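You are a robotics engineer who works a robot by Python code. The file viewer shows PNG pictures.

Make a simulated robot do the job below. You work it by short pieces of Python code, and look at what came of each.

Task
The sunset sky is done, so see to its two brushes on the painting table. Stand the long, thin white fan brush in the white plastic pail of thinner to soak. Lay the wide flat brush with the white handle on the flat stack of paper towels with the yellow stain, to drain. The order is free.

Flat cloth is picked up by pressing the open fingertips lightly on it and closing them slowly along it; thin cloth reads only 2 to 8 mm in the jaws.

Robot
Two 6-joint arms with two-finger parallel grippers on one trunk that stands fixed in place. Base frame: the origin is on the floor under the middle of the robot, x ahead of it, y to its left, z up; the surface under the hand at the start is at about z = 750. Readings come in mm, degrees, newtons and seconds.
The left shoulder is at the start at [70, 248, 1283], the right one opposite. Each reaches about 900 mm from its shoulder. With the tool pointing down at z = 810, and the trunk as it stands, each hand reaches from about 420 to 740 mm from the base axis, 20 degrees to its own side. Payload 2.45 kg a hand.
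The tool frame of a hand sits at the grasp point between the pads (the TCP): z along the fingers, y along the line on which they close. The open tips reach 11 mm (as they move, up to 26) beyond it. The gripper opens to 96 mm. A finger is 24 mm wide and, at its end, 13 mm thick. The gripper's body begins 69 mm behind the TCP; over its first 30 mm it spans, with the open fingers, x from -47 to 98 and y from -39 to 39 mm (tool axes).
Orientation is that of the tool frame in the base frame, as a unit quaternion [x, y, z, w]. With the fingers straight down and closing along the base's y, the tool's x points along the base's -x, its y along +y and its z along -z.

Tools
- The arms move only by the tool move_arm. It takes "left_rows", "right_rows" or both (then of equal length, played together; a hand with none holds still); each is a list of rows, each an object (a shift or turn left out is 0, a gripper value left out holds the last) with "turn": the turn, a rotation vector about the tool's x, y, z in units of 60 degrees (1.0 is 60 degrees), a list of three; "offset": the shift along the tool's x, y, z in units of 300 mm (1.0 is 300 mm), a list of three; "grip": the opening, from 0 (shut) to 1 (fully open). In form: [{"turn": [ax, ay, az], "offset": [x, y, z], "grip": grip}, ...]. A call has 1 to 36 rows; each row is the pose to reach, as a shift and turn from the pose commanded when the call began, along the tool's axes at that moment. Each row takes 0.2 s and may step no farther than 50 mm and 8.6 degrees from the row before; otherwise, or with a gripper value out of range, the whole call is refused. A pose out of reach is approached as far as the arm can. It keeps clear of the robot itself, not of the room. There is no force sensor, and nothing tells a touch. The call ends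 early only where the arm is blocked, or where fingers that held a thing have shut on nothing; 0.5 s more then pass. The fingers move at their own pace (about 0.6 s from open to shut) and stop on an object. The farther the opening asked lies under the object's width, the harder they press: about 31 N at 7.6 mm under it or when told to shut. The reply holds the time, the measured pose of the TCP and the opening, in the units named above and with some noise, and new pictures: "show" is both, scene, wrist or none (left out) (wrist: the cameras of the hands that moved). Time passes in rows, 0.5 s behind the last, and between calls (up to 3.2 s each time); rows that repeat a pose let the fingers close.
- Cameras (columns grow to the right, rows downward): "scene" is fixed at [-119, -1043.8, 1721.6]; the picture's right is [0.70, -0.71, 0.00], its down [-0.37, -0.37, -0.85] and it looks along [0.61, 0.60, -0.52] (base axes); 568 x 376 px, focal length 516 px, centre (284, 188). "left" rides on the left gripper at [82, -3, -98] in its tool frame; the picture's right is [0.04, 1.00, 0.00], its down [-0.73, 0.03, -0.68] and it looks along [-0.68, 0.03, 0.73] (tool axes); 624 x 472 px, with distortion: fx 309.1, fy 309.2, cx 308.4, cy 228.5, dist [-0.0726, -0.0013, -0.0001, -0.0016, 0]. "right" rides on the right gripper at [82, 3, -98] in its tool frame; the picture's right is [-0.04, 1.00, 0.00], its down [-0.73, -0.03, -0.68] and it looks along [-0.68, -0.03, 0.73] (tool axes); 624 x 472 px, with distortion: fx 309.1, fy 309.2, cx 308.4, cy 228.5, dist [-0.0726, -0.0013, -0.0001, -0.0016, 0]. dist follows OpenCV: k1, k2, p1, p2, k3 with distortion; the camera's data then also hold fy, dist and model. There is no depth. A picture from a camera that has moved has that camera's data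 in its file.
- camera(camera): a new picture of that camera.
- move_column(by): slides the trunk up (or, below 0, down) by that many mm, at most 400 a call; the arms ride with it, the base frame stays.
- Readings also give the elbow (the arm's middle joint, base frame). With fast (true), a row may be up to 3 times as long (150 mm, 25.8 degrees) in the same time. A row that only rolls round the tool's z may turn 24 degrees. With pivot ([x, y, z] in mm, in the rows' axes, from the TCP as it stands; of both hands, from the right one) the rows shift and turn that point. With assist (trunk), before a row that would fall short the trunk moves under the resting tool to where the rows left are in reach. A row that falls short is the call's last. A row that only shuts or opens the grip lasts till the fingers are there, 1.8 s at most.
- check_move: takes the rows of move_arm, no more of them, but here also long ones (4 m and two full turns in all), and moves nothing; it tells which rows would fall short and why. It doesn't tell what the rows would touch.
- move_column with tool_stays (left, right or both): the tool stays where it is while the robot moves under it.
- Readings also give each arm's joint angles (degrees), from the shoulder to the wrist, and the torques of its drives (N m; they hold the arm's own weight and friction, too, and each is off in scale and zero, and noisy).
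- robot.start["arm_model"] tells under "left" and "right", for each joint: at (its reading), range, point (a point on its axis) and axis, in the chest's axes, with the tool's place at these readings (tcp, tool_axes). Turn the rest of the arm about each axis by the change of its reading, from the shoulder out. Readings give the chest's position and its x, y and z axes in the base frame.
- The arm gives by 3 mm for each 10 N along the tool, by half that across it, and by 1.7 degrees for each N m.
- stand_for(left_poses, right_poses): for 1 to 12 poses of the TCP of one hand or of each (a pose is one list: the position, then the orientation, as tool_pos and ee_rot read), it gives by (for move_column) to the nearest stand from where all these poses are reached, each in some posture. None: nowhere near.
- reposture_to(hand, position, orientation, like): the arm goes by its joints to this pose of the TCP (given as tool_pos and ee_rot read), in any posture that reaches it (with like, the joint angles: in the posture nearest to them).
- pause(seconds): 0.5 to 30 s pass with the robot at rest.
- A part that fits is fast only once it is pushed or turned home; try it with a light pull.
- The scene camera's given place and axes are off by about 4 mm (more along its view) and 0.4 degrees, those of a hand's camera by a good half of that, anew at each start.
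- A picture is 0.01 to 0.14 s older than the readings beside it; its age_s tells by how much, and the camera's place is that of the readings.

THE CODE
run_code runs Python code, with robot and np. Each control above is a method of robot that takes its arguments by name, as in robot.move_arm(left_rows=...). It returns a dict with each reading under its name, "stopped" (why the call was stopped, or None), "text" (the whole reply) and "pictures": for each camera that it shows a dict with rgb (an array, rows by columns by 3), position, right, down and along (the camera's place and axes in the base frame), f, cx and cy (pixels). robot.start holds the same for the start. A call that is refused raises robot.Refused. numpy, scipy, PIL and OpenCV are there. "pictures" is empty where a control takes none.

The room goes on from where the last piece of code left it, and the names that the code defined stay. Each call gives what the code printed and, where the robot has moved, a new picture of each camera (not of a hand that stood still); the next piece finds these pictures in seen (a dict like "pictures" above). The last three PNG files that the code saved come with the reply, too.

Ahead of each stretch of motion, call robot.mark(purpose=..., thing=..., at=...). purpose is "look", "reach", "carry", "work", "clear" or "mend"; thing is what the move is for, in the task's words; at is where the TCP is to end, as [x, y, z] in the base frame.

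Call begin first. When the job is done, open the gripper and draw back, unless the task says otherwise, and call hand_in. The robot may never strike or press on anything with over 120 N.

Request:
begin()

```text
The code runs in /workdir/runs/start0.
t: 0.0
left_tool_pos: [563.9, 247.4, 1193.8]
left_ee_rot: [0.0, 1.0, 0.001, -0.001]
left_grip_width: 96.3
left_joint angles: [146.7, 0.0, 0.0, 97.1, 0.0, -49.5, 0.0]
left_joint torques: [17.8, -0.16, -0.53, -5.85, -0.03, -0.07, 0.04]
left_elbow: [301.0, 247.2, 1581.2]
right_tool_pos: [406.0, -387.3, 1195.7]
right_ee_rot: [0.0, 1.0, 0.001, -0.001]
right_grip_width: 96.0
right_joint angles: [169.8, 37.9, 0.0, 124.5, -48.3, -54.0, 25.4]
right_joint torques: [8.58, -10.14, -0.45, -3.03, 0.15, 0.02, 0.12]
right_elbow: [154.0, -477.8, 1572.1]
trunk travel left (down, up): [-768.0, 72.0]
chest position: [4.1, -0.3, 1283.4]
chest axes: [[1.0, 0.0002, -0.0032], [-0.0002, 1.0, 0.0009], [0.0032, -0.0009, 1.0]]
at 0 s; pictures: scene, right, left
```

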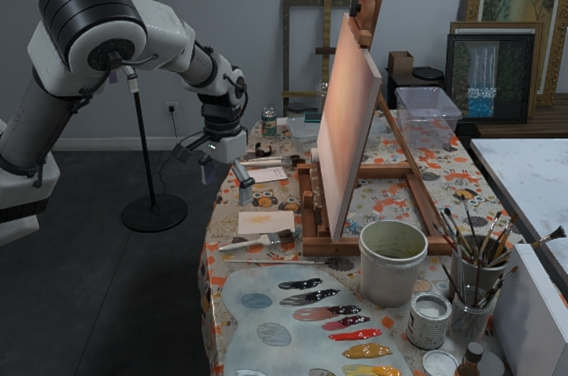

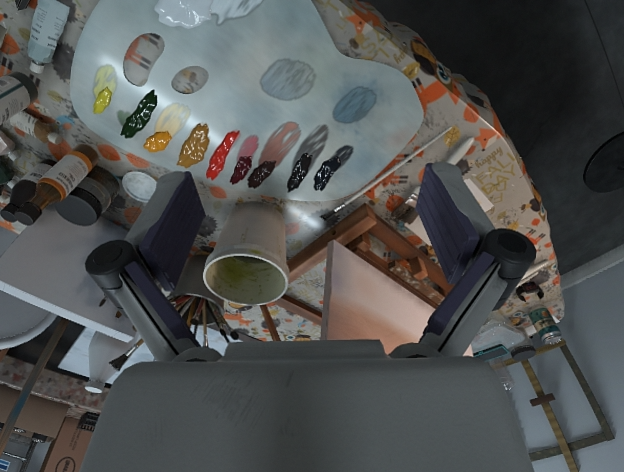

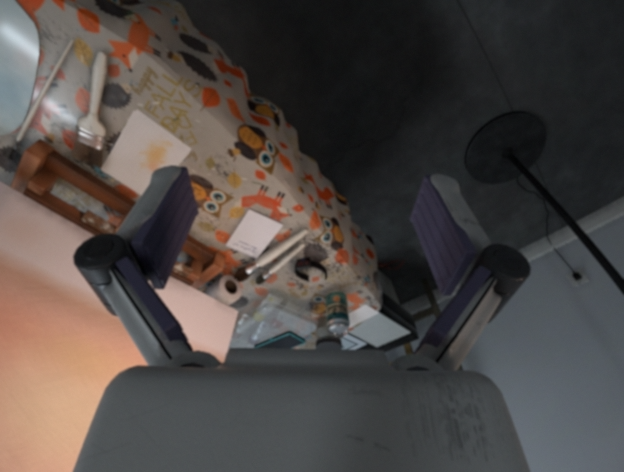

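```python
from PIL import Image
import cv2, json
print(robot.start.keys())
for k,v in robot.start.items():
    if k not in('pictures','text'): print(k, v)
P0=robot.start['pictures']
for n,p in P0.items():
    print(n,{k:v for k,v in p.items() if k!='rgb'})
def crop(p,box,s,name):
    im=Image.fromarray(p['rgb'] if isinstance(p,dict) else p).crop(box)
    im=im.resize((im.width*s,im.height*s),Image.BICUBIC); im.save(name)
crop(P0['scene'],(190,130,470,376),4,'a.png')
crop(P0['right'],(180,80,560,340),3,'b.png')
crop(P0['left'],(0,0,380,340),3,'c.png')
```

```text
dict_keys(['stopped', 'text', 't', 'left_tool_pos', 'left_ee_rot', 'left_grip_width', 'left_joint angles', 'left_joint torques', 'left_elbow', 'right_tool_pos', 'right_ee_rot', 'right_grip_width', 'right_joint angles', 'right_joint torques', 'right_elbow', 'trunk travel left (down, up)', 'chest position', 'chest axes', 'pictures', 'arm_model'])
stopped None
t 0.0
left_tool_pos [563.9, 247.4, 1193.8]
left_ee_rot [0.0, 1.0, 0.001, -0.001]
left_grip_width 96.3
left_joint angles [146.7, 0.0, 0.0, 97.1, 0.0, -49.5, 0.0]
left_joint torques [17.8, -0.16, -0.53, -5.85, -0.03, -0.07, 0.04]
left_elbow [301.0, 247.2, 1581.2]
right_tool_pos [406.0, -387.3, 1195.7]
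right_ee_rot [0.0, 1.0, 0.001, -0.001]
right_grip_width 96.0
right_joint angles [169.8, 37.9, 0.0, 124.5, -48.3, -54.0, 25.4]
right_joint torques [8.58, -10.14, -0.45, -3.03, 0.15, 0.02, 0.12]
right_elbow [154.0, -477.8, 1572.1]
trunk travel left (down, up) [-768.0, 72.0]
chest position [4.1, -0.3, 1283.4]
chest axes [[1.0, 0.0002, -0.0032], [-0.0002, 1.0, 0.0009], [0.0032, -0.0009, 1.0]]
arm_model {'left': {'at': [146.74, 0.0, 0.0, 97.09, 0.0, -49.52, 0.0], 'range': [[-66.0, 170.0], [-23.0, 147.0], [0.0, 0.0], [2.0, 144.0], [-164.0, 164.0], [-115.0, 115.0], [-172.0, 172.0]], 'point': [[65.9, 177.1, 0.3], [65.9, 249.4, 0.2], [127.4, 249.5, 94.7], [296.9, 249.8, 298.2], [393.0, 249.7, 257.7], [554.7, 249.6, 121.2], [555.0, 249.5, 66.2]], 'axis': [[0.0, -1.0, 0.0009], [-0.838, 0.0005, 0.5457], [0.0, 0.0, 0.0], [0.0, 1.0, -0.001], [-0.7642, 0.0006, 0.645], [0.0, -1.0, 0.001], [-0.0055, 0.001, 1.0]], 'slides': [False, False, False, False, False, False, False], 'tcp': [555.8, 249.4, -85.4], 'tool_axes': [[-1.0, 0.0, -0.0055], [0.0, 1.0, -0.001], [0.0055, -0.001, -1.0]]}, 'right': {'at': [169.81, 37.86, 0.0, 124.51, -48.26, -54.01, 25.43], 'range': [[-66.0, 170.0], [-23.0, 147.0], [0.0, 0.0], [2.0, 144.0], [-164.0, 164.0], [-115.0, 115.0], [-172.0, 172.0]], 'point': [[65.9, -174.7, 0.6], [65.9, -247.0, 0.7], [81.3, -316.1, 88.4], [147.9, -477.4, 287.7], [241.8, -458.5, 246.4], [397.1, -385.0, 122.8], [397.4, -385.1, 67.8]], 'axis': [[0.0, -1.0, 0.0009], [0.9848, -0.0002, -0.1737], [0.0, 0.0, 0.0], [0.1066, 0.7901, 0.6037], [0.7339, 0.3471, -0.5839], [0.4296, -0.903, 0.0031], [0.0056, -0.0008, -1.0]], 'slides': [False, False, False, False, False, False, False], 'tcp': [398.2, -385.2, -83.8], 'tool_axes': [[-1.0, -0.0003, -0.0056], [-0.0003, 1.0, -0.0008], [0.0056, -0.0008, -1.0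]]}}
scene {'position': array([ -119. , -1043.8,  1721.6]), 'right': array([ 0.7   , -0.7141,  0.    ]), 'down': array([-0.3735, -0.3661, -0.8523]), 'along': array([ 0.6087,  0.5967, -0.523 ]), 'f': 516.5, 'cx': 284.0, 'cy': 188.0, 'age_s': 0.044}
right {'position': array([ 324.6, -384.5, 1292.8]), 'right': array([0.0392, 0.9992, 0.0022]), 'down': array([ 0.7345, -0.0303,  0.6779]), 'along': array([ 0.6775, -0.0249, -0.7351]), 'f': 309.1, 'cx': 308.4, 'cy': 228.5, 'fy': 309.2, 'dist': array([-0.0726, -0.0013, -0.0001, -0.0016,  0.    ]), 'model': 'radial', 'age_s': 0.051}
left {'position': array([ 481.2,  245.3, 1290.4]), 'right': array([-0.0413,  0.9992,  0.001 ]), 'down': array([0.7343, 0.0297, 0.6781]), 'along': array([ 0.6775,  0.0288, -0.735 ]), 'f': 309.1, 'cx': 308.4, 'cy': 228.5, 'fy': 309.2, 'dist': array([-0.0726, -0.0013, -0.0001, -0.0016,  0.    ]), 'model': 'radial', 'age_s': 0.034}
at 0 s; pictures: a.png, b.png, c.png
```

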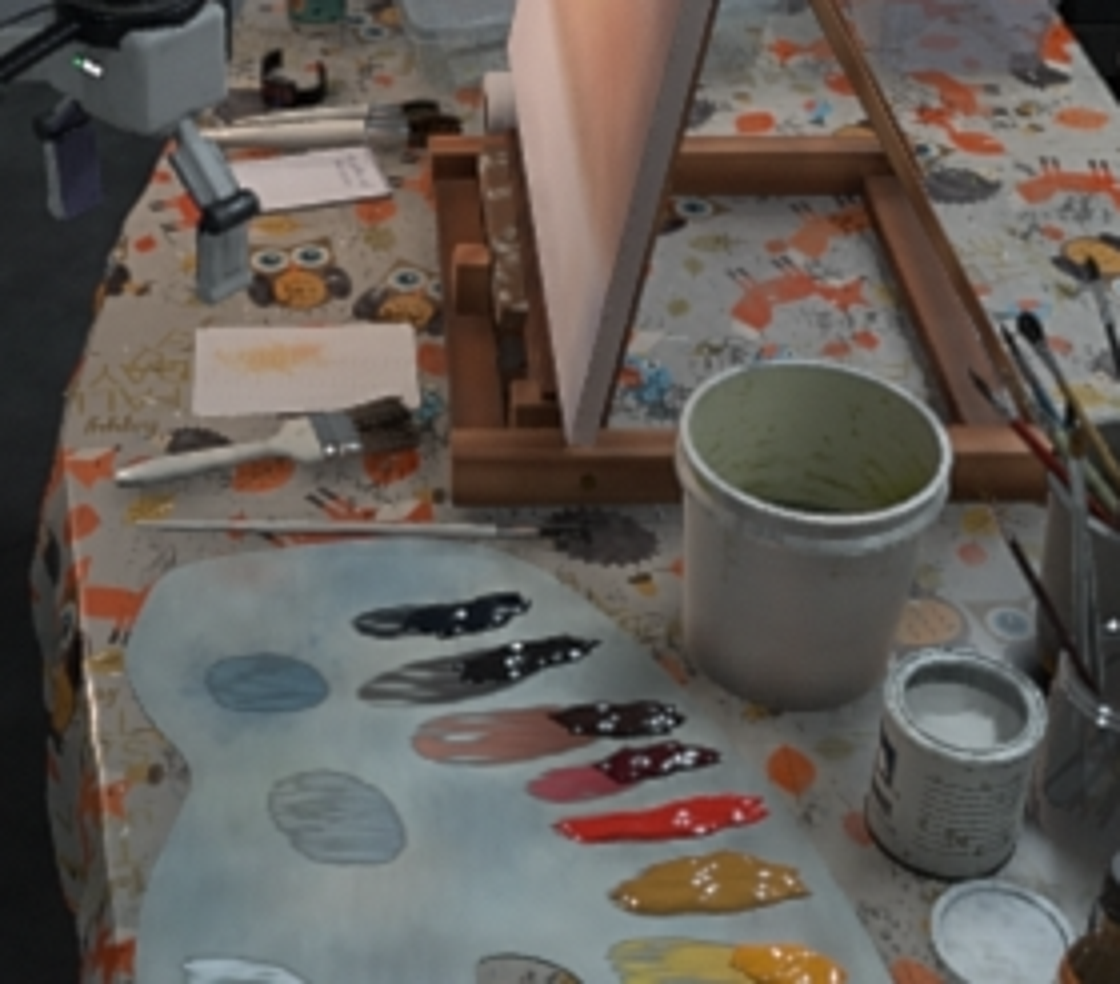

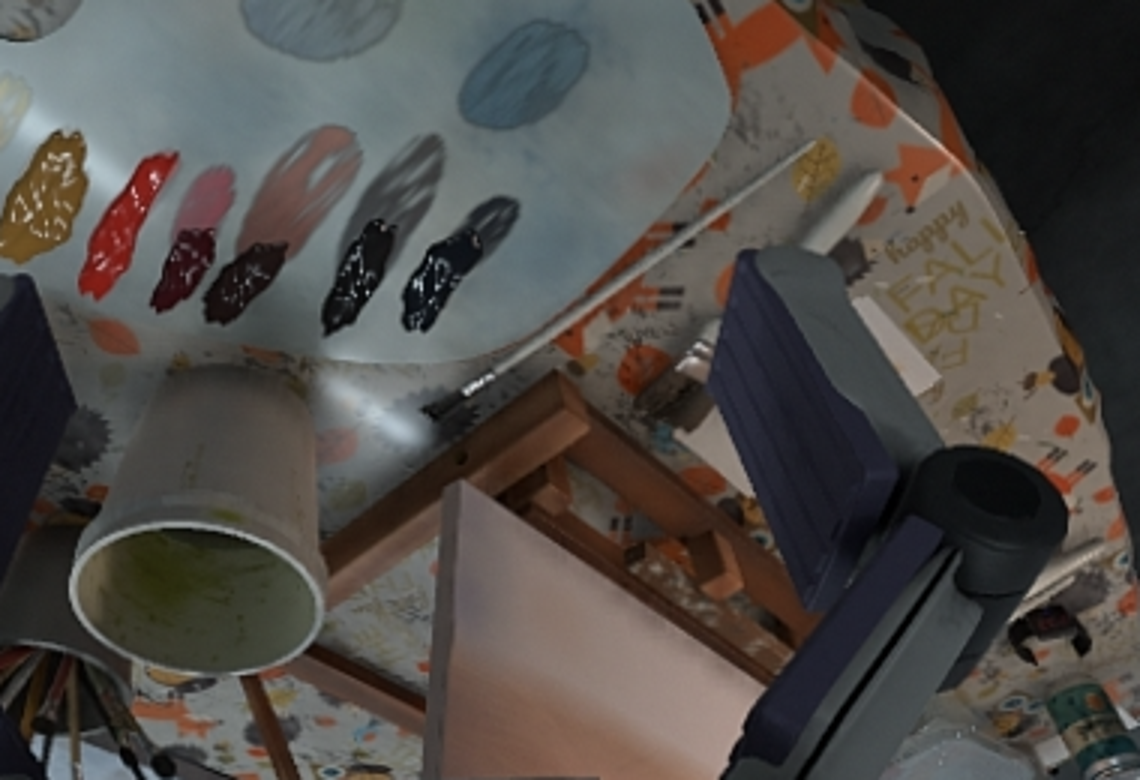

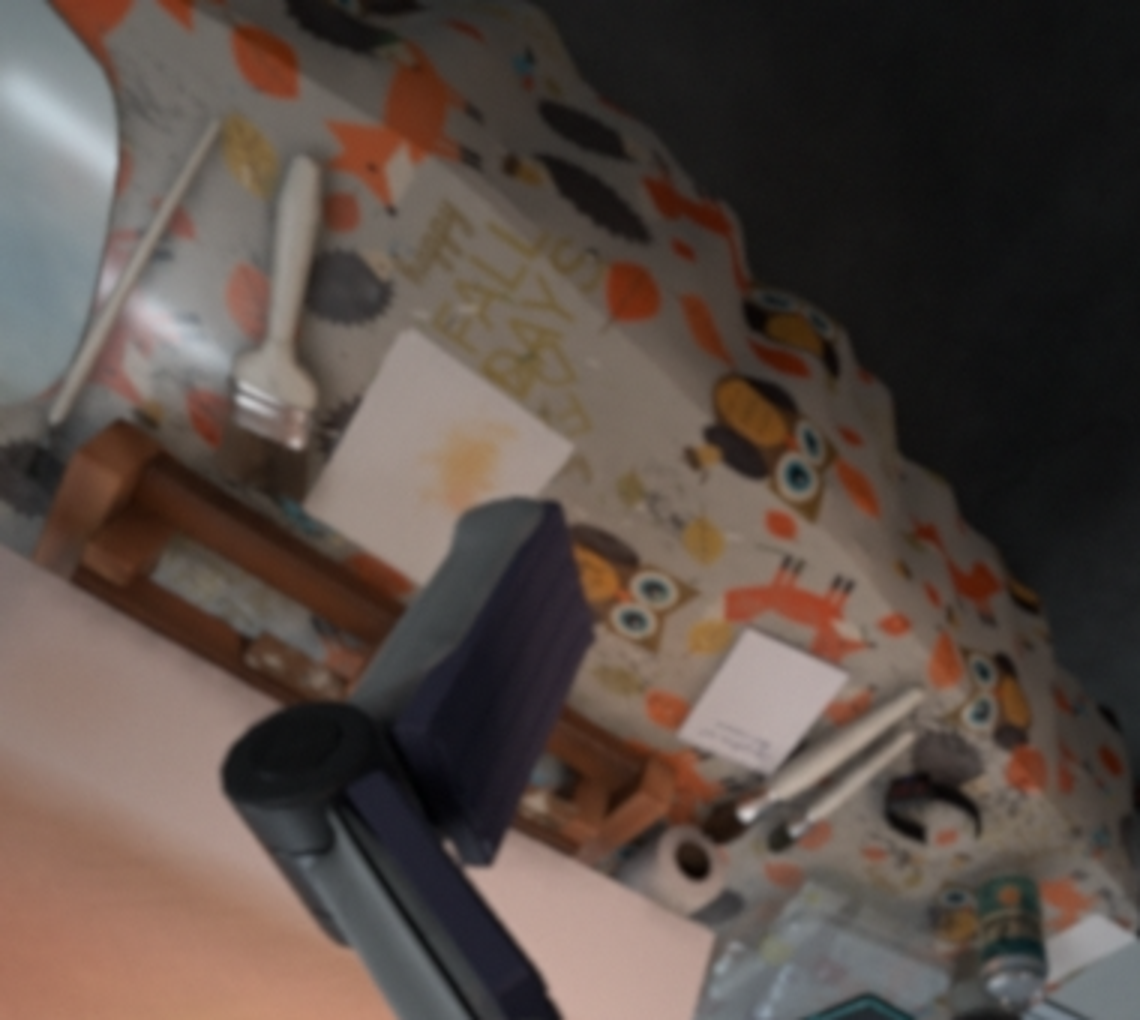

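```python
from scipy.spatial.transform import Rotation as Rot, Slerp
np.set_printoptions(precision=1,suppress=True)
def ray(p,u,v):
    fy=p.get('fy',p['f'])
    if 'dist' in p:
        K=np.array([[p['f'],0,p['cx']],[0,fy,p['cy']],[0,0,1]])
        x,y=cv2.undistortPoints(np.array([[[u,v]]],float),K,np.array(p['dist'],float))[0,0]
    else:
        x=(u-p['cx'])/p['f']; y=(v-p['cy'])/fy
    d=x*np.array(p['right'])+y*np.array(p['down'])+np.array(p['along'])
    return np.array(p['position'],float), d/np.linalg.norm(d)
def onz(p,u,v,z):
    o,d=ray(p,u,v); return o+d*(z-o[2])/d[2]
def proj(p,X):
    X=np.atleast_2d(np.array(X,float))-p['position']
    c=np.stack([X@p['right'],X@p['down'],X@p['along']],1)
    x=c[:,0]/c[:,2]; y=c[:,1]/c[:,2]
    if 'dist' in p:
        k1,k2,p1,p2,k3=p['dist']; r=x*x+y*y; f=1+k1*r+k2*r*r+k3*r**3
        x,y=x*f+2*p1*x*y+p2*(r+2*x*x), y*f+p1*(r+2*y*y)+2*p2*x*y
    return np.stack([p['f']*x+p['cx'],p.get('fy',p['f'])*y+p['cy']],1)
def tri(*obs):
    A=np.zeros((3,3));b=np.zeros(3);R=[]
    for p,u,v in obs:
        o,d=ray(p,u,v);M=np.eye(3)-np.outer(d,d);A+=M;b+=M@o;R.append((o,M))
    X=np.linalg.solve(A,b)
    return X,[round(float(np.linalg.norm(M@(X-o))),1) for o,M in R]
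S,Rr,L=P0['scene'],P0['right'],P0['left']
s=lambda u,v:(S,190+u/4-.5,130+v/4-.5)
r=lambda u,v:(Rr,180+u/3-.5,80+v/3-.5)
l=lambda u,v:(L,u/3-.5,v/3-.5)
print('fan end',tri(s(138,525),r(815,143),l(217,121)))
print('fan ferrule start',tri(s(497,531),r(495,374),l(55,422)))
print('fan tip',tri(s(570,532),r(430,413)))
print('wide end',tri(s(116,479),r(880,175),l(306,156)))
print('towel c1',tri(s(193,414),r(866,295),l(409,329)))
print('towel c2',tri(s(196,328),r(942,383),l(575,449)))
print('towel c3',tri(s(420,410),r(674,433),l(303,505)))
print('towel c4',onz(*s(414,324),755))
print('easel corner top',tri(s(452,432),r(560,372),l(120,422)))
print('canvas corner',tri(s(568,444),r(460,481)))
for z in (750,):
    for nm,pp in dict(fan_end=[s(138,525),r(815,143),l(217,121)],wide_end=[s(116,479),r(880,175),l(306,156)]).items():
        print(nm,[onz(*q,z) for q in pp])
def ortho(p,x0,x1,y0,y1,z,k,name=None):
    # up = +x, left = +y
    xs=np.arange(x1,x0,-1/k); ys=np.arange(y1,y0,-1/k)
    Y,X=np.meshgrid(ys,xs)
    uv=proj(p,np.stack([X.ravel(),Y.ravel(),np.full(X.size,z)],1)).astype(np.float32)
    im=cv2.remap(p['rgb'],uv[:,0].reshape(X.shape),uv[:,1].reshape(X.shape),cv2.INTER_CUBIC)
    im=np.ascontiguousarray(im)
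    for x in range(int(np.ceil(x0/50)*50),int(x1),50):
        v=int((x1-x)*k); cv2.line(im,(0,v),(12,v),(0,255,0),1); cv2.putText(im,str(x),(14,v+4),0,.4,(0,255,0))
        for y in range(int(np.ceil(y0/50)*50),int(y1),50):
            u=int((y1-y)*k); cv2.drawMarker(im,(u,v),(0,255,0),0,5,1)
    for y in range(int(np.ceil(y0/50)*50),int(y1),50):
        u=int((y1-y)*k); cv2.putText(im,str(y),(u-12,12),0,.4,(0,255,0))
    if name: Image.fromarray(im).save(name)
    return im
ortho(S,250,850,-600,200,755,1.4,'a.png');ortho(Rr,250,850,-600,200,755,1.4,'b.png');ortho(L,250,850,-600,200,755,1.4,'c.png');
```

```text
fan end (array([ 578.8, -121.8,  765. ]), [9.5, 11.0, 3.4])
fan ferrule start (array([ 750.8, -312.1,  767.6]), [10.0, 12.0, 4.4])
fan tip (array([ 749.4, -370.4,  807.6]), [6.3, 6.3])
wide end (array([597.5, -75.6, 769.8]), [10.1, 11.2, 3.1])
towel c1 (array([694. , -51.3, 763. ]), [12.0, 13.4, 3.2])
towel c2 (array([771.9,  33. , 765. ]), [12.2, 12.8, 3.0])
towel c3 (array([ 820.9, -168.1,  760.2]), [11.7, 11.5, 3.6])
towel c4 [924.4 -63.1 755. ]
easel corner top (array([ 750.1, -256.4,  793.2]), [36.8, 31.0, 16.1])
canvas corner (array([ 764.3, -352.3,  862.8]), [7.9, 7.9])
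fan_end [array([598.4, -94.8, 750. ]), array([ 577.9, -125.1,  750. ]), array([ 583.4, -128.8,  750. ])]
wide_end [array([621.5, -41.4, 750. ]), array([600.3, -76.3, 750. ]), array([602.8, -84.3, 750. ])]
at 0 s; pictures: a.png, b.png, c.png
```

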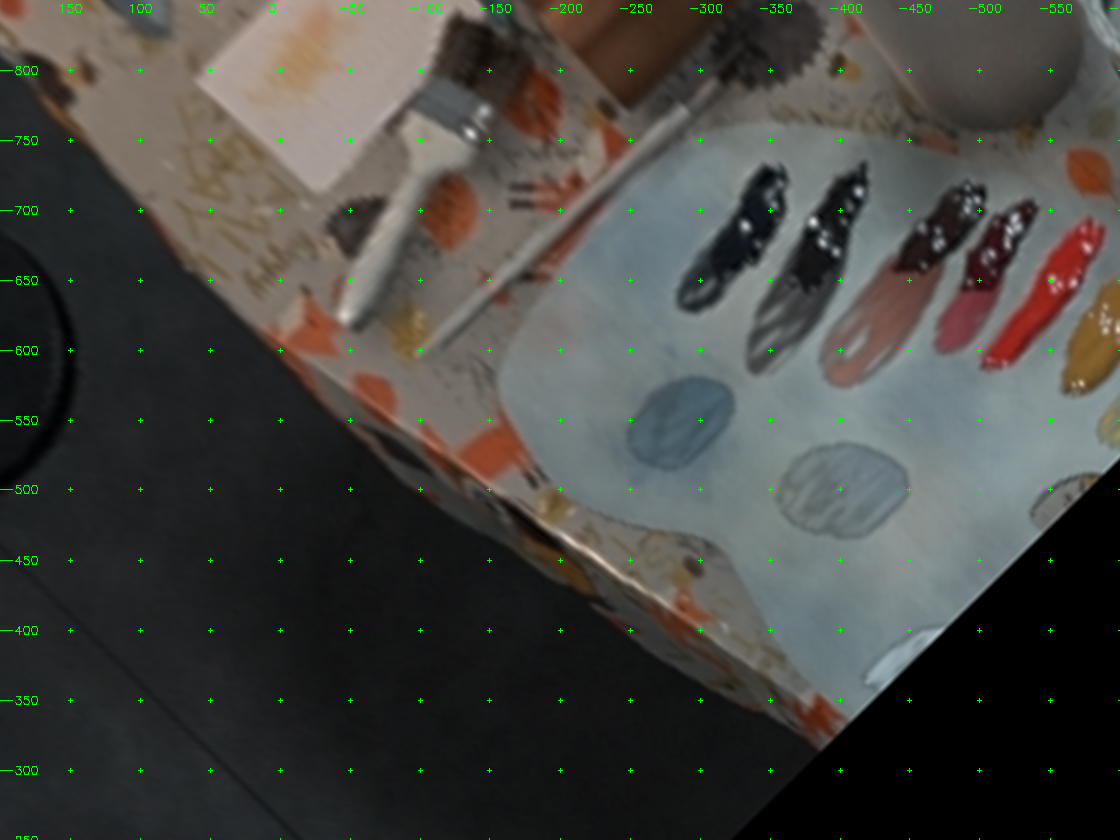

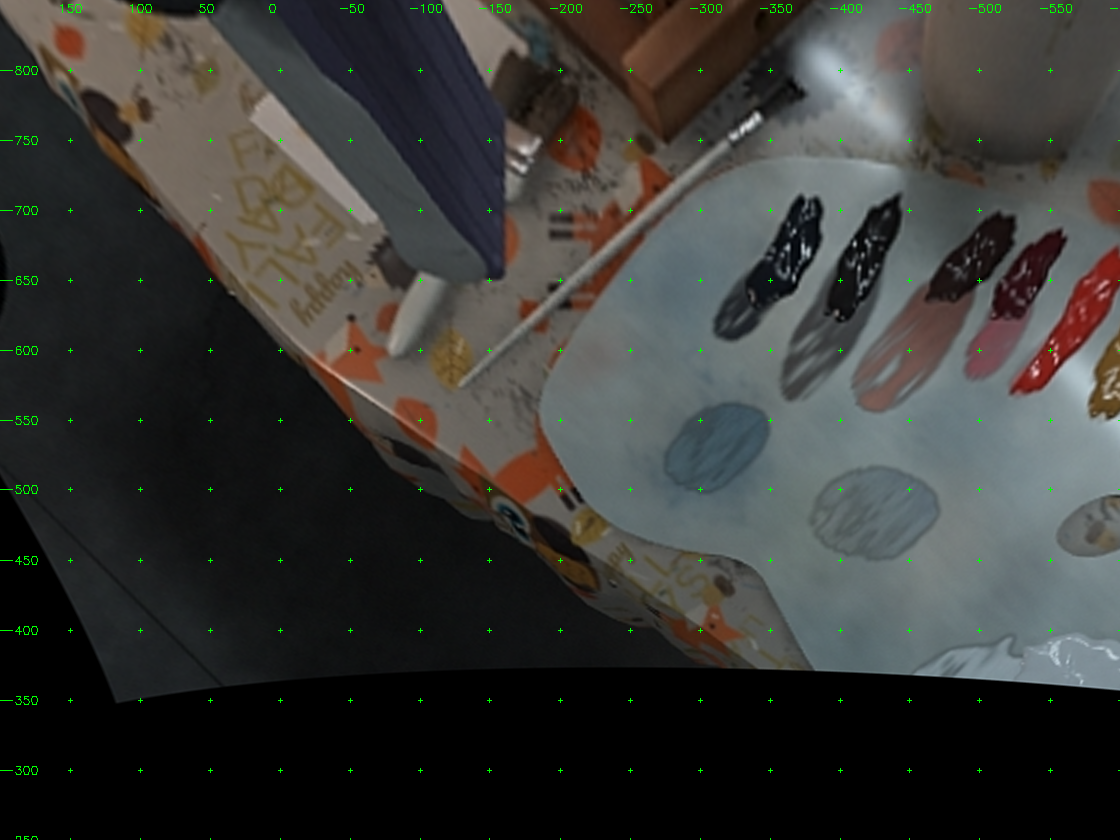

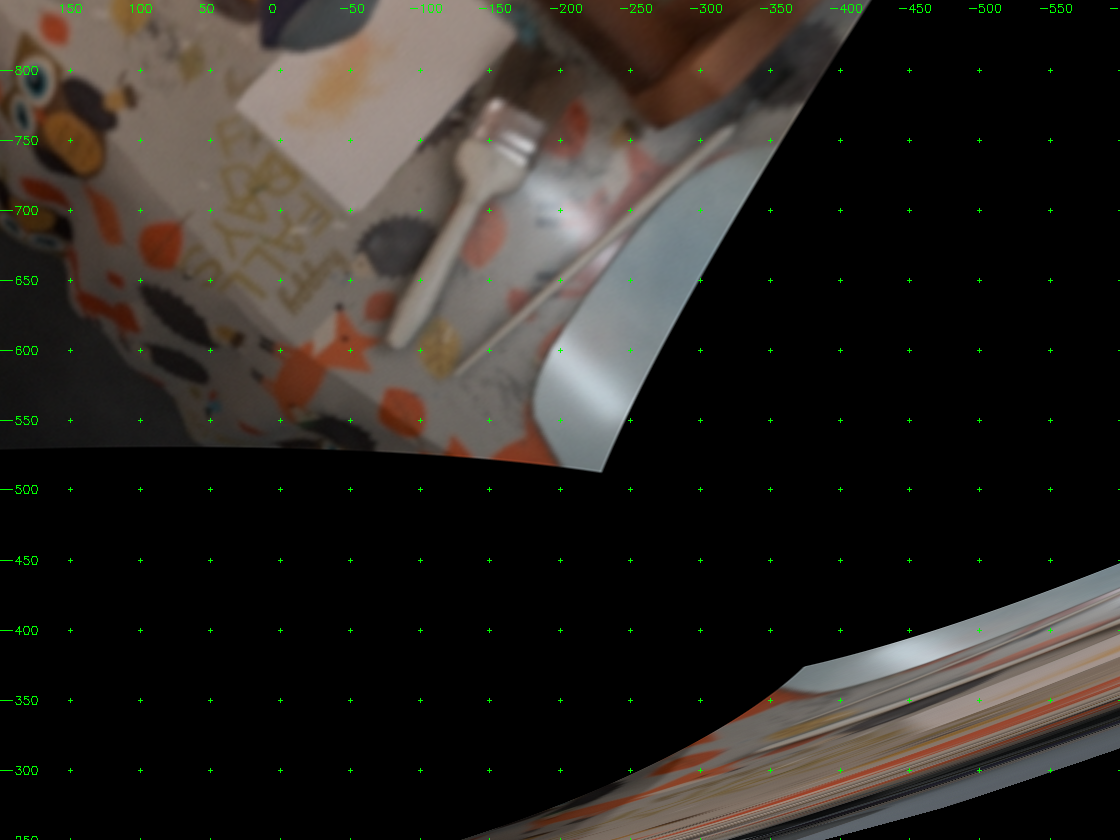

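```python
def avg(cam,n=6):
    ps=[robot.camera(camera=cam)['pictures'][cam] for _ in range(n)]
    p=dict(ps[-1]); p['rgb']=np.mean([q['rgb'] for q in ps],0).round().astype(np.uint8)
    for k in('position','right','down','along'): p[k]=np.mean([q[k] for q in ps],0)
    return p
o=robot.camera(camera='scene'); print(o.keys(), o.get('t'))
S1=avg('scene');R1=avg('right');L1=avg('left')
print(robot.camera(camera='scene')['text'])
np.set_printoptions(precision=4)
for p in (R1,L1): print(p['position'],p['right'],p['along'])
np.set_printoptions(precision=1)
def gam(p,g=.7):
    q=dict(p); q['rgb']=(255*(p['rgb']/255.)**g).astype(np.uint8); return q
crop(gam(S1),(200,0,568,376),3,'a.png')
crop(gam(R1),(150,150,400,360),5,'b.png')
crop(gam(S1),(210,190,370,290),8,'c.png')
```

```text
dict_keys(['stopped', 'text', 'taken', 'pictures']) None
taken
[ 324.6 -384.5 1292.8] [0.0392 0.9992 0.0022] [ 0.6775 -0.0249 -0.7351]
[ 481.2  245.3 1290.4] [-0.0413  0.9992  0.001 ] [ 0.6775  0.0288 -0.735 ]
at 0 s; pictures: a.png, b.png, c.png
```

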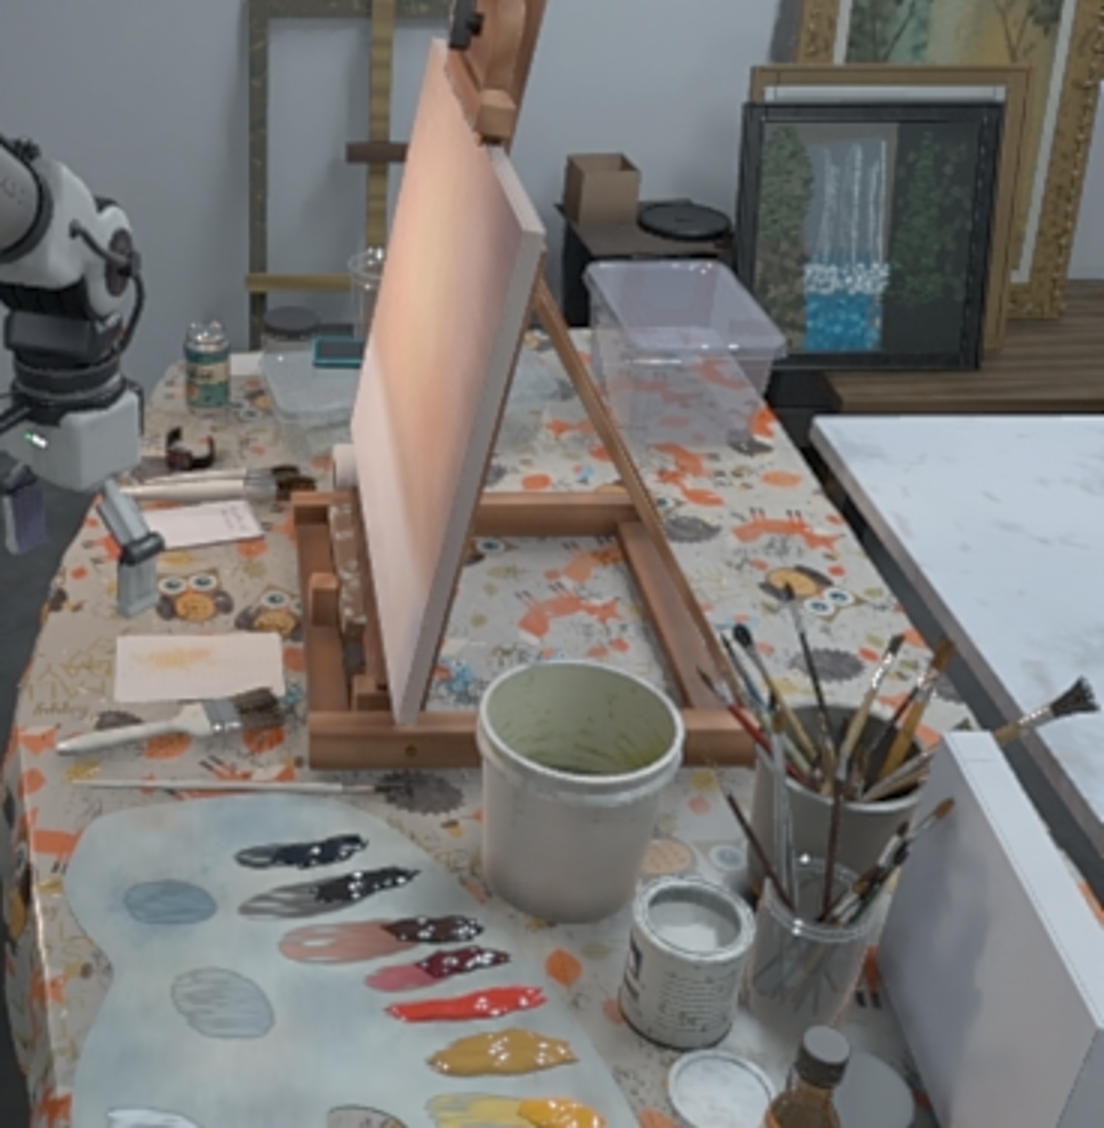

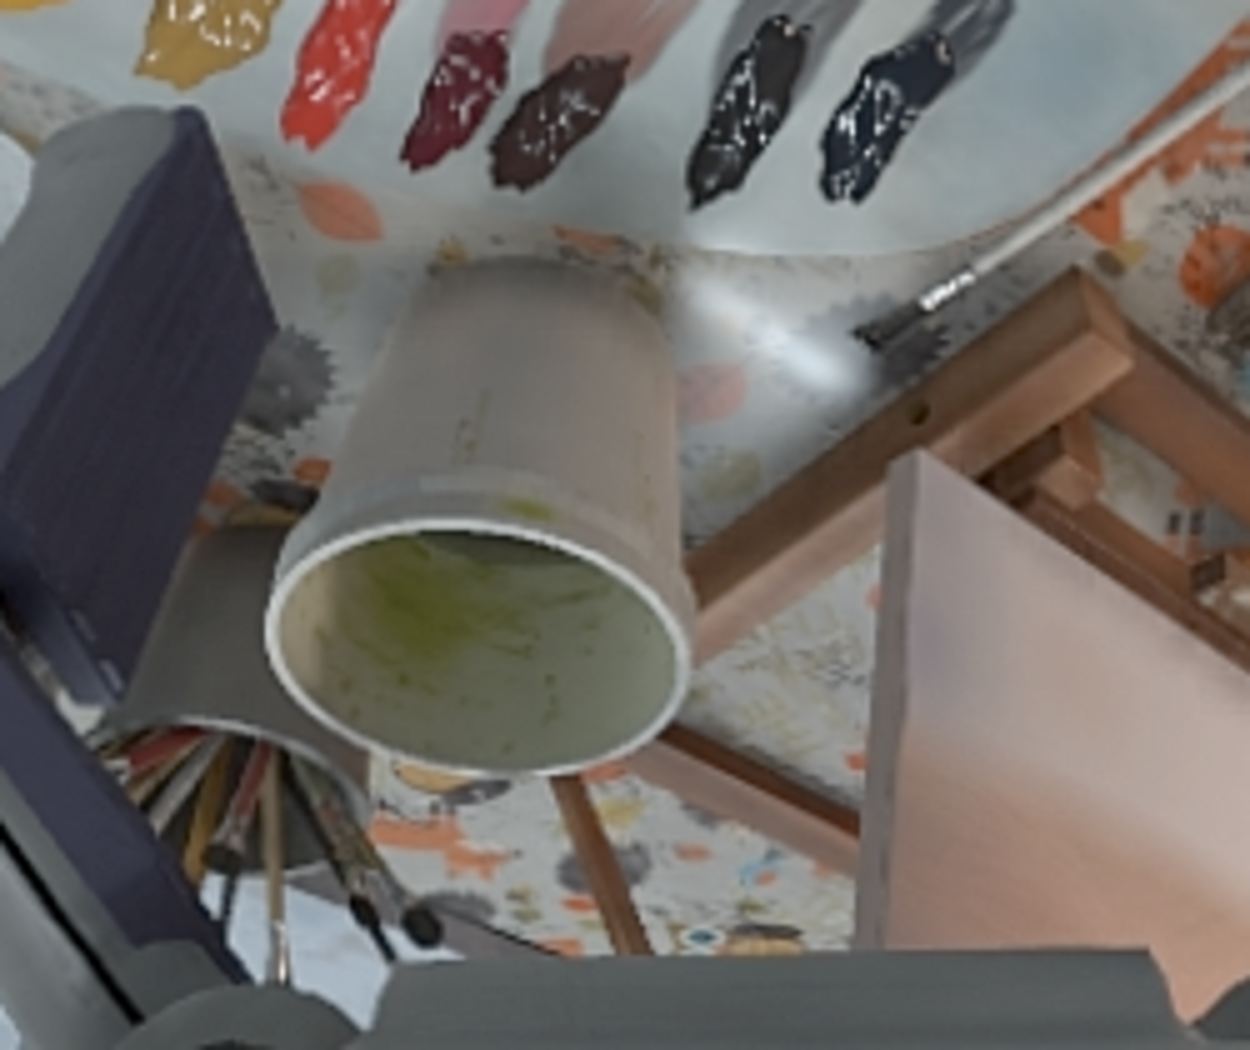

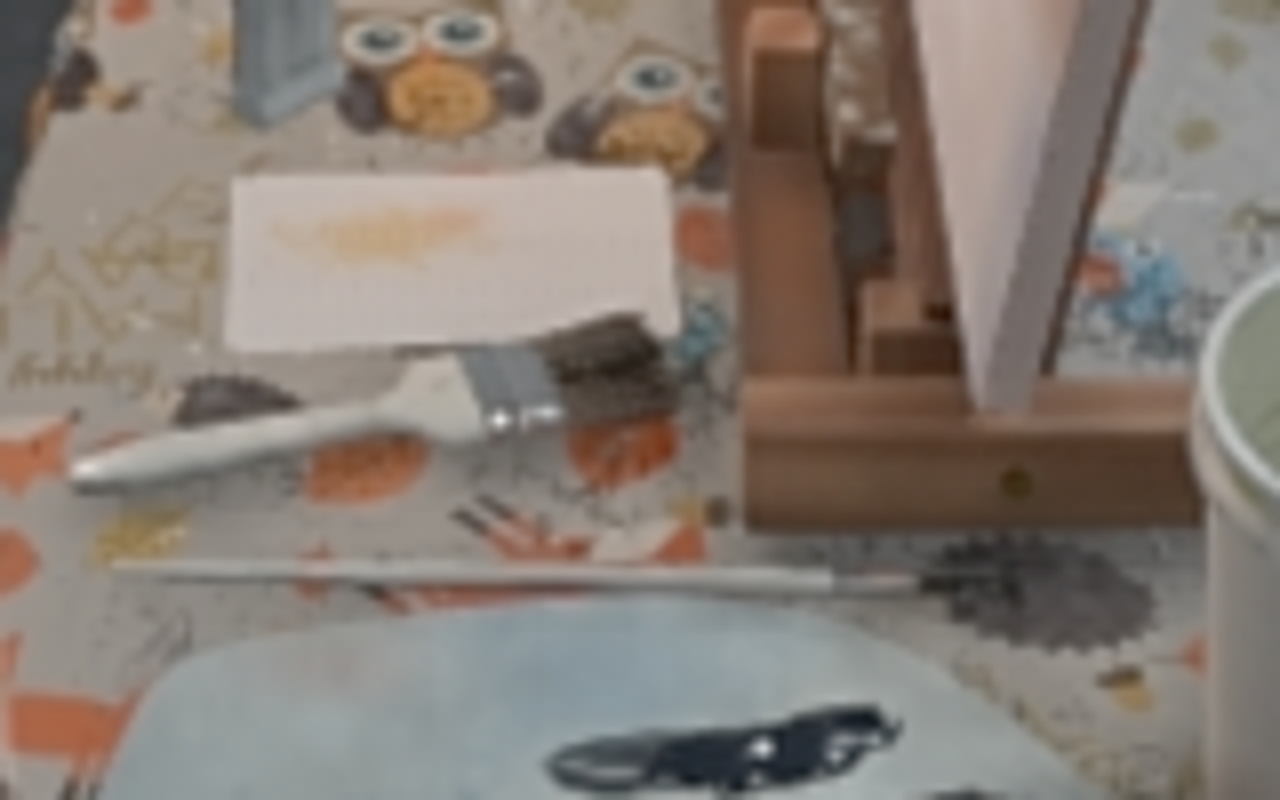

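```python
from scipy.optimize import least_squares
def ortho_raw(p,x0,x1,y0,y1,z,k=1):
    xs=np.arange(x1,x0,-1/k); ys=np.arange(y1,y0,-1/k)
    Y,X=np.meshgrid(ys,xs)
    uv=proj(p,np.stack([X.ravel(),Y.ravel(),np.full(X.size,z)],1)).astype(np.float32)
    return cv2.remap(p['rgb'],uv[:,0].reshape(X.shape),uv[:,1].reshape(X.shape),cv2.INTER_CUBIC)
def feat(im):
    im=np.log(im.astype(np.float32)+8)
    return cv2.GaussianBlur(im,(0,0),2)-cv2.GaussianBlur(im,(0,0),12)
def match(pa,pb,x,y,z,h=25,sr=50,off=(0,0)):
    m=20
    A=feat(ortho_raw(pa,x-h-m-1,x+h+m,y-h-m-1,y+h+m,z))[m:-m,m:-m]
    xb,yb=x+off[0],y+off[1]
    B=feat(ortho_raw(pb,xb-h-sr-m-1,xb+h+sr+m,yb-h-sr-m-1,yb+h+sr+m,z))[m:-m,m:-m]
    c=cv2.matchTemplate(B,A,cv2.TM_CCOEFF_NORMED)
    i,j=np.unravel_index(c.argmax(),c.shape); di=dj=0
    if 0<i<c.shape[0]-1 and 0<j<c.shape[1]-1:
        di=.5*(c[i-1,j]-c[i+1,j])/(c[i-1,j]-2*c[i,j]+c[i+1,j]); dj=.5*(c[i,j-1]-c[i,j+1])/(c[i,j-1]-2*c[i,j]+c[i,j+1])
    X=np.array([xb-(i+di-sr),yb-(j+dj-sr),z])
    return proj(pa,[x,y,z])[0],proj(pb,X)[0],float(c.max()),X[:2]-[x,y]
tracks=[]
for x,y in [(595,-120),(600,-55),(690,-215),(700,-15),(645,-35),(760,-215),(550,-100),(520,-170),(740,15),(790,-510),(720,-610),(675,-365),(660,-420),(670,-490),(650,-540),(620,-565),(530,-315),(485,-425),(590,-610),(560,-650),(440,-700)]:
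    a,b,c,d=match(R1,S1,x,y,752,off=(20,28),sr=20)
    a,b2,c2,d2=match(R1,L1,x,y,752,sr=20)
    print((x,y),round(c,2),d,round(c2,2),d2)
    t={'R':a}
    if c>.65:t['S']=b
    if c2>.65 and y>-260:t['L']=b2
    if len(t)>1: tracks.append((t,[x,y,752]))
for x,y in [(675,-80),(905,75),(945,-15),(1010,160),(800,55),(780,105),(680,-148)]:
    a,b,c,d=match(L1,S1,x,y,752,off=(20,32),sr=22)
    print((x,y),round(c,2),d)
    if c>.65: tracks.append(({'L':a,'S':b},[x,y,752]))
```

```text
(595, -120) 0.87 [21.8 32.8] 0.7 [1.8 0.7]
(600, -55) 0.83 [21.  34.7] 0.69 [7.  5.2]
(690, -215) 0.89 [23.1 31.7] 0.37 [ 20 -20]
(700, -15) 0.91 [23.  35.5] 0.94 [7.7 6. ]
(645, -35) 0.95 [21.1 34.2] 0.97 [7.1 5.4]
(760, -215) 0.9 [26.1 31.4] 0.73 [4.3 2.3]
(550, -100) 0.63 [17.  28.7] 0.35 [20  5]
(520, -170) 0.88 [15.5 28.7] 0.2 [8.8 2.8]
(740, 15) 0.92 [24.9 37.8] 0.93 [7.6 6.8]
(790, -510) 0.55 [21  8] 0.0 [20 20]
(720, -610) 0.84 [22.  19.1] 0.0 [20 20]
(675, -365) 0.66 [26.1 26. ] 0.54 [20 20]
(660, -420) 0.71 [16.  27.8] 0.0 [20 20]
(670, -490) 0.69 [24.5 21.5] 0.0 [20 20]
(650, -540) 0.68 [11.3 29.2] 0.0 [20 20]
(620, -565) 0.85 [ 6.1 33. ] 0.0 [20 20]
(530, -315) 0.97 [18.1 27.8] 0.28 [20 20]
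(485, -425) 0.96 [16.8 24.7] 0.0 [20 20]
(590, -610) 0.67 [20.4 20.3] 0.0 [20 20]
(560, -650) 0.14 [0 8] 0.0 [20 20]
(440, -700) 0.0 [40 48] 0.19 [ 10.1 -16.9]
(675, -80) 0.51 [31.8 38.9]
(905, 75) 0.91 [21.7 34. ]
(945, -15) 0.26 [ 1.2 42. ]
(1010, 160) 0.96 [30.2 48.1]
(800, 55) 0.78 [20.7 30.8]
(780, 105) 0.94 [19.3 34.6]
(680, -148) 0.7 [24.4 37.4]
at 0 s; pictures: none, as the robot has not moved
```

```python
def corr(p,w,t):
    q=dict(p);R=Rot.from_rotvec(np.radians(w)).as_matrix()
    for k in('right','down','along'): q[k]=R@p[k]
    q['position']=p['position']+t; return q
cams={'S':S1,'R':R1,'L':L1}
def res(v):
    out=[];C={}
    for i,n in enumerate('SRL'):
        w=v[6*i:6*i+3];t=v[6*i+3:6*i+6];C[n]=corr(cams[n],w,t);k=1 if n=='S' else .55
        out+=list(w/(.4*k))+list(t/(4*k))
    z=v[18];out.append((z-750)/4)
    for j,(t,X) in enumerate(tracks):
        P=[v[19+2*j],v[20+2*j],z]
        for n,uv in t.items(): out+=list((proj(C[n],P)[0]-uv)/.6)
    return np.array(out)
v0=np.r_[np.zeros(18),750,np.array([X[:2] for t,X in tracks]).ravel()]
so=least_squares(res,v0,loss='soft_l1');v=so.x
np.set_printoptions(precision=2);print(v[:18].reshape(3,6),v[18]);np.set_printoptions(precision=1)
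Sc,Rc,Lc=[corr(cams[n],v[6*i:6*i+3],v[6*i+3:6*i+6]) for i,n in enumerate('SRL')]
s=lambda u,v:(Sc,190+u/4-.5,130+v/4-.5)
r=lambda u,v:(Rc,180+u/3-.5,80+v/3-.5)
l=lambda u,v:(Lc,u/3-.5,v/3-.5)
s3=lambda u,v:(Sc,200+u/3-.5,v/3-.5)
s8=lambda u,v:(Sc,210+u/8-.5,190+v/8-.5)
r5=lambda u,v:(Rc,150+u/5-.5,150+v/5-.5)
print('fan end',tri(s8(110,567),r(815,143),l(217,121)))
print('fan ferrule start',tri(s8(832,580),r(495,374),l(55,422)))
print('fan tip',onz(*r5(865,340),756),onz(*s8(1020,585),756))
print('wide end',tri(s8(70,477),r(880,175),l(306,156)))
print('wide tip',onz(*s8(640,315),765),onz(*s8(678,385),765))
print('towel c1',tri(s8(226,345),r(866,295),l(409,329)))
print('towel c2',tri(s8(233,178),r(942,383),l(575,449)))
print('towel c3',tri(s8(680,325),r(674,433),l(303,505)))
print('towel c4',onz(*s8(667,168),755))
print('easel corner bot',tri(s8(745,528),r5(1078,268),l(120,422)))
print('easel corner top',tri(s8(745,430),r5(1090,335)))
print('canvas corner',tri(s8(975,412),r5(920,450)))
# pail rim outer
rim=[r5(266,630),r5(300,565),r5(440,517),r5(580,548),r5(660,605),r5(690,670),r5(660,735),r5(520,778),r5(380,752),r5(300,695),
 s3(479,715),s3(500,678),s3(578,660),s3(650,680),s3(684,728),s3(660,768),s3(590,783),s3(510,762)]
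def rr(v): return [np.linalg.norm(onz(*q,v[2])[:2]-v[:2])-v[3] for q in rim]
so=least_squares(rr,[800,-520,900,70]);print('rim',so.x,so.fun);pail=so.x
bot=[r5(440,278),r5(480,262),r5(530,257),r5(590,270),r5(640,305),s3(490,880),s3(520,908),s3(570,920),s3(615,908)]
so=least_squares(lambda v:[np.linalg.norm(onz(*q,751)[:2]-v[:2])-v[2] for q in bot],[800,-520,60]);print('bot',so.x,so.fun)
```

```text
[[-0.32  0.5  -0.23 -0.36 -4.5  -2.67]
 [ 0.33 -0.21 -0.11  0.31  1.11  1.32]
 [ 0.07 -0.01  0.09 -0.2  -0.09 -1.09]] 751.9136061644214
fan end (array([ 580.7, -122.5,  754.9]), [1.4, 0.9, 2.1])
fan ferrule start (array([ 755.5, -315.3,  755.9]), [2.3, 1.3, 2.7])
fan tip [ 791.4 -365.7  756. ] [ 797.4 -364.8  756. ]
wide end (array([600.1, -76.5, 759.2]), [1.2, 0.8, 0.8])
wide tip [ 810.7 -164.9  765. ] [ 788.8 -205.6  765. ]
towel c1 (array([698.1, -52.1, 752.2]), [0.8, 1.0, 1.0])
towel c2 (array([777.3,  32.6, 752.8]), [2.1, 2.5, 0.4])
towel c3 (array([ 826.3, -169.5,  751.2]), [2.8, 1.3, 1.7])
towel c4 [901. -94. 755.]
easel corner bot (array([ 758. , -269.8,  752.3]), [1.6, 1.1, 2.7])
easel corner top (array([ 753.2, -272. ,  800.8]), [0.7, 0.7])
canvas corner (array([ 791.4, -345.2,  827.5]), [0.9, 0.9])
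rim [ 811.3 -524.   918.7   83.6] [ 0.4 -0.1  0.9 -2.3 -3.2 -1.4  0.5 -1.3 -2.1 -2.9  1.3 -0.5  1.5  4.7
  0.8 -0.6 -0.2  4.5]
bot [ 807.2 -521.7   65.6] [ 1.   1.5  2.1  2.2  0.2 -3.3 -2.6 -1.6  0.4]
at 0 s; pictures: none, as the robot has not moved
```

```python
AM=robot.start['arm_model']['right']
def fk(q,chest,full=False):
    R=np.eye(3);t=np.zeros(3);pts=[]
    for i in range(7):
        a=np.array(AM['axis'][i]);p=np.array(AM['point'][i])
        pts.append(R@p+t+chest)
        if np.linalg.norm(a)==0: continue
        Ri=Rot.from_rotvec(a/np.linalg.norm(a)*np.radians(q[i]-AM['at'][i])).as_matrix()
        t=t+R@(p-Ri@p);R=R@Ri
    P=R@AM['tcp']+t+chest;T=R@np.array(AM['tool_axes']).T
    return (P,T,pts) if full else (P,T)
idx=[0,1,3,4,5,6];rg=np.array(AM['range'])[idx]
def ik(P,T,q0,chest):
    def f(x):
        q=np.zeros(7);q[idx]=x;p,t=fk(q,chest)
        return np.r_[p-P,300*Rot.from_matrix(t@T.T).as_rotvec()]
    so=least_squares(f,np.clip(np.array(q0)[idx],rg[:,0]+.01,rg[:,1]-.01),bounds=(rg[:,0],rg[:,1]))
    q=np.zeros(7);q[idx]=so.x;return q,float(np.linalg.norm(so.fun))
def hv(h): return np.array([np.cos(np.radians(h)),np.sin(np.radians(h)),0])
UP=np.array([0,0,1.])
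def ori(h,b):
    b=np.radians(b);z=-np.cos(b)*UP+np.sin(b)*hv(h);y=hv(h+90);return np.stack([np.cross(y,z),y,z],1)
def pail_ori(lam,lean,H):
    x=np.cos(np.radians(lean))*UP+np.sin(np.radians(lean))*hv(lam)
    z=hv(H)-UP*(hv(H)@x)/x[2];z/=np.linalg.norm(z);return np.stack([x,np.cross(z,x),z],1)
# canvas geometry
n=hv(47)
def onplane(q,P,n):
    o,d=ray(*q);return o+d*((P-o)@n)/(d@n)
cc=np.array([791.4,-345.2,827.5])
print('rail far',onz(*s3(755,765),751),onz(*r5(690,572),751))
print('canvas top near',onplane(s3(524,235),cc,n),onplane(s3(543,235),cc,n),'edge in R',onplane(r5(890,945),cc,n))
print('easel front far',tri(s3(293,497),l(668,762)))
keys=[('hover',[630,-95,870],ori(-28.6,18)),('gw',[667,-113,781],ori(-28.6,18)),('up',[700,-70,830],ori(-31,18)),('place',[737,-25,784],ori(-35,18)),('up',[660,-110,860],ori(-42,8)),('gf',[628,-176,777],ori(-48.6,0)),('lift',[600,-200,860],ori(-48.6,0))]
for lam,H in [(140,30),(160,30),(160,15),(180,20)]:
    T=pail_ori(lam,20,H);tip=np.array([810,-523,756])+12*hv(lam)
    P=tip+250*T[:,0]-22*T[:,2]
    ks=keys+[('over',P+UP*190,T),('in',P,T),('back',P-90*T[:,2],T)]
    for dz in(-230,):
        chest=np.array([4.1,-.3,1283.4+dz]);q=robot.start['right_joint angles'];Pp,Tp=fk(q,chest)
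        print(lam,H,dz)
        for nm,P_,T_ in ks:
            sl=Slerp([0,1],Rot.from_matrix([Tp,T_]));em=0;m5=999
            for u in np.linspace(0,1,9)[1:]:
                q,e=ik(Pp+(np.array(P_)-Pp)*u,sl(u).as_matrix(),q,chest);em=max(em,e);m5=min(m5,abs(q[5]))
            Pp,Tp=np.array(P_),T_
            if (lam,H)==(140,30) or nm in('over','in','back'):print(' ',nm,Pp,q,round(em,1),round(m5))
print(robot.stand_for(right_poses=[list(map(float,P_))+Rot.from_matrix(T_).as_quat().tolist() for nm,P_,T_ in ks])['text'])
```

```text
rail far [1062.3 -577.8  751. ] [ 955.7 -461.   751. ]
canvas top near [ 847.6 -397.6 1299.4] [ 858.4 -407.7 1299.1] edge in R [ 816.8 -368.9 1040.4]
easel front far (array([1066.9,   54.5,  781.8]), [18.1, 18.1])
140 30 -230
  hover [630 -95 870] [132.7 -23.    0.   87.4   8.  -31.4  40.9] 18.1 25
  gw [ 667 -113  781] [119.  -20.8   0.   79.1  -7.3 -26.5  54.2] 14.5 26
  up [700 -70 830] [118.5 -23.    0.   65.1  -5.  -40.6  56. ] 1.2 28
  place [737 -25 784] [100.2 -23.    0.   34.8 -12.7 -55.9  64.3] 6.7 42
  up [ 660 -110  860] [125.1 -18.4   0.   73.2   5.3 -46.5  54.1] 3.5 46
  gf [ 628 -176  777] [118.8  -8.9   0.   80.2   7.  -38.7  51. ] 0.0 39
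  lift [ 600 -200  860] [131.4  -6.7   0.   89.8   6.7 -41.7  48.6] 0.0 39
  over [ 716.4 -471.2 1178.2] [144.5  42.9   0.   76.4  86.1 -50.5  30.7] 0.0 41
  in [ 716.4 -471.2  988.2] [121.9  43.1   0.   76.7  99.6 -66.6  11.8] 0.0 52
  back [ 639.1 -515.9  977.1] [131.8  59.1   0.   85.3  83.8 -61.5   9.1] 0.0 62
160 30 -230
  over [ 699.8 -500.4 1175.9] [143.8  47.2   0.   75.8  87.8 -56.1  30.8] 0.0 41
  in [ 699.8 -500.4  985.9] [118.6  45.8   0.   73.7 100.4 -74.6  15.5] 0.0 58
  back [ 623.9 -544.2  965.4] [125.6  60.1   0.   80.4  86.  -72.4  12.8] 0.0 72
160 15 -230
  over [ 698.  -495.1 1174.6] [148.6  47.    0.   89.7 113.8 -49.8   6. ] 0.0 38
  in [ 698.  -495.1  984.6] [121.6  44.6   0.   86.5 119.8 -74.1  -0. ] 0.0 52
  back [ 614.7 -517.4  958.9] [129.1  61.4   0.   97.5 105.9 -70.5  -8.8] 0.0 70
180 20 -230
  over [ 692.9 -530.1 1173.8] [145.6  50.3   0.   81.1 100.9 -54.3  23.7] 0.0 40
  in [ 692.9 -530.1  983.8] [117.7  47.2   0.   76.9 111.6 -77.5  14.9] 0.0 57
  back [ 612.9 -559.2  954.7] [123.8  61.6   0.   85.6  98.  -76.2   9.1] 0.0 76
by: None
at 0 s; pictures: scene
```

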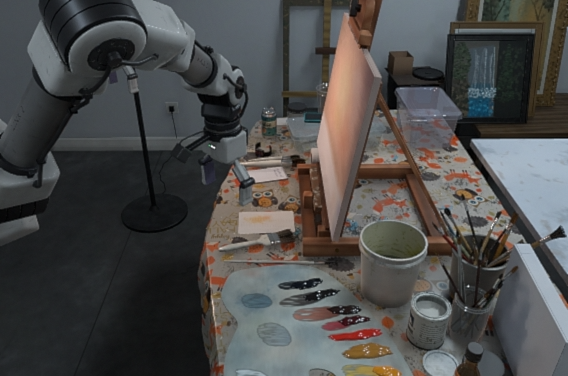

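```python
tc=np.array([801,-69,0.]);we=np.array([600,-76.5,0])
q00=np.array([119,-20,0,79,-7,-26,54.])
for dz in(-180,-220,-260):
  chest=np.array([4.1,-.3,1283.4+dz])
  for b in(8,12,15):
    for g in (85,):
      out=[]
      T=ori(-28.6,b);Pg=we+g*hv(-28.6)+UP*758-22*T[:,2]
      for P in (Pg+UP*90,Pg):
        q,e=ik(P,T,q00,chest);out.append((round(q[1],1),round(q[3]),round(e,1)))
      for h in(-22,-28.6,-33):
        T=ori(h,b);P=tc+(73-228+g)*hv(h)+UP*761-22*T[:,2]
        q,e=ik(P,T,q00,chest);out.append((round(q[1],1),round(q[3]),round(e,1)))
      print(dz,b,g,[tuple(map(float,o)) for o in out])
```

```text
-180 8 85 [(-16.7, 71.0, 0.0), (-16.1, 68.0, 0.0), (-19.0, 27.0, 0.0), (-19.3, 10.0, 0.6), (-19.7, 10.0, 5.5)]
-180 12 85 [(-18.3, 75.0, 0.0), (-17.6, 71.0, 0.0), (-20.3, 37.0, 0.0), (-20.7, 29.0, 0.0), (-20.9, 19.0, 0.0)]
-180 15 85 [(-19.6, 77.0, 0.0), (-18.7, 74.0, 0.0), (-21.2, 42.0, 0.0), (-21.8, 35.0, 0.0), (-22.0, 28.0, 0.0)]
-220 8 85 [(-16.8, 72.0, 0.0), (-16.5, 70.0, 0.0), (-19.3, 33.0, 0.0), (-19.7, 24.0, 0.0), (-19.8, 10.0, 0.9)]
-220 12 85 [(-18.4, 75.0, 0.0), (-18.0, 73.0, 0.0), (-20.7, 41.0, 0.0), (-21.2, 34.0, 0.0), (-21.4, 28.0, 0.0)]
-220 15 85 [(-19.6, 78.0, 0.0), (-19.2, 76.0, 0.0), (-21.7, 46.0, 0.0), (-22.2, 40.0, 0.0), (-22.4, 34.0, 0.0)]
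-260 8 85 [(-16.6, 71.0, 0.0), (-16.7, 71.0, 0.0), (-19.5, 36.0, 0.0), (-20.0, 28.0, 0.0), (-20.1, 20.0, 0.0)]
-260 12 85 [(-18.2, 75.0, 0.0), (-18.3, 75.0, 0.0), (-20.9, 43.0, 0.0), (-21.4, 37.0, 0.0), (-21.6, 31.0, 0.0)]
-260 15 85 [(-19.5, 77.0, 0.0), (-19.5, 77.0, 0.0), (-21.9, 48.0, 0.0), (-22.5, 42.0, 0.0), (-22.7, 37.0, 0.0)]
at 0 s; pictures: none, as the robot has not moved
```

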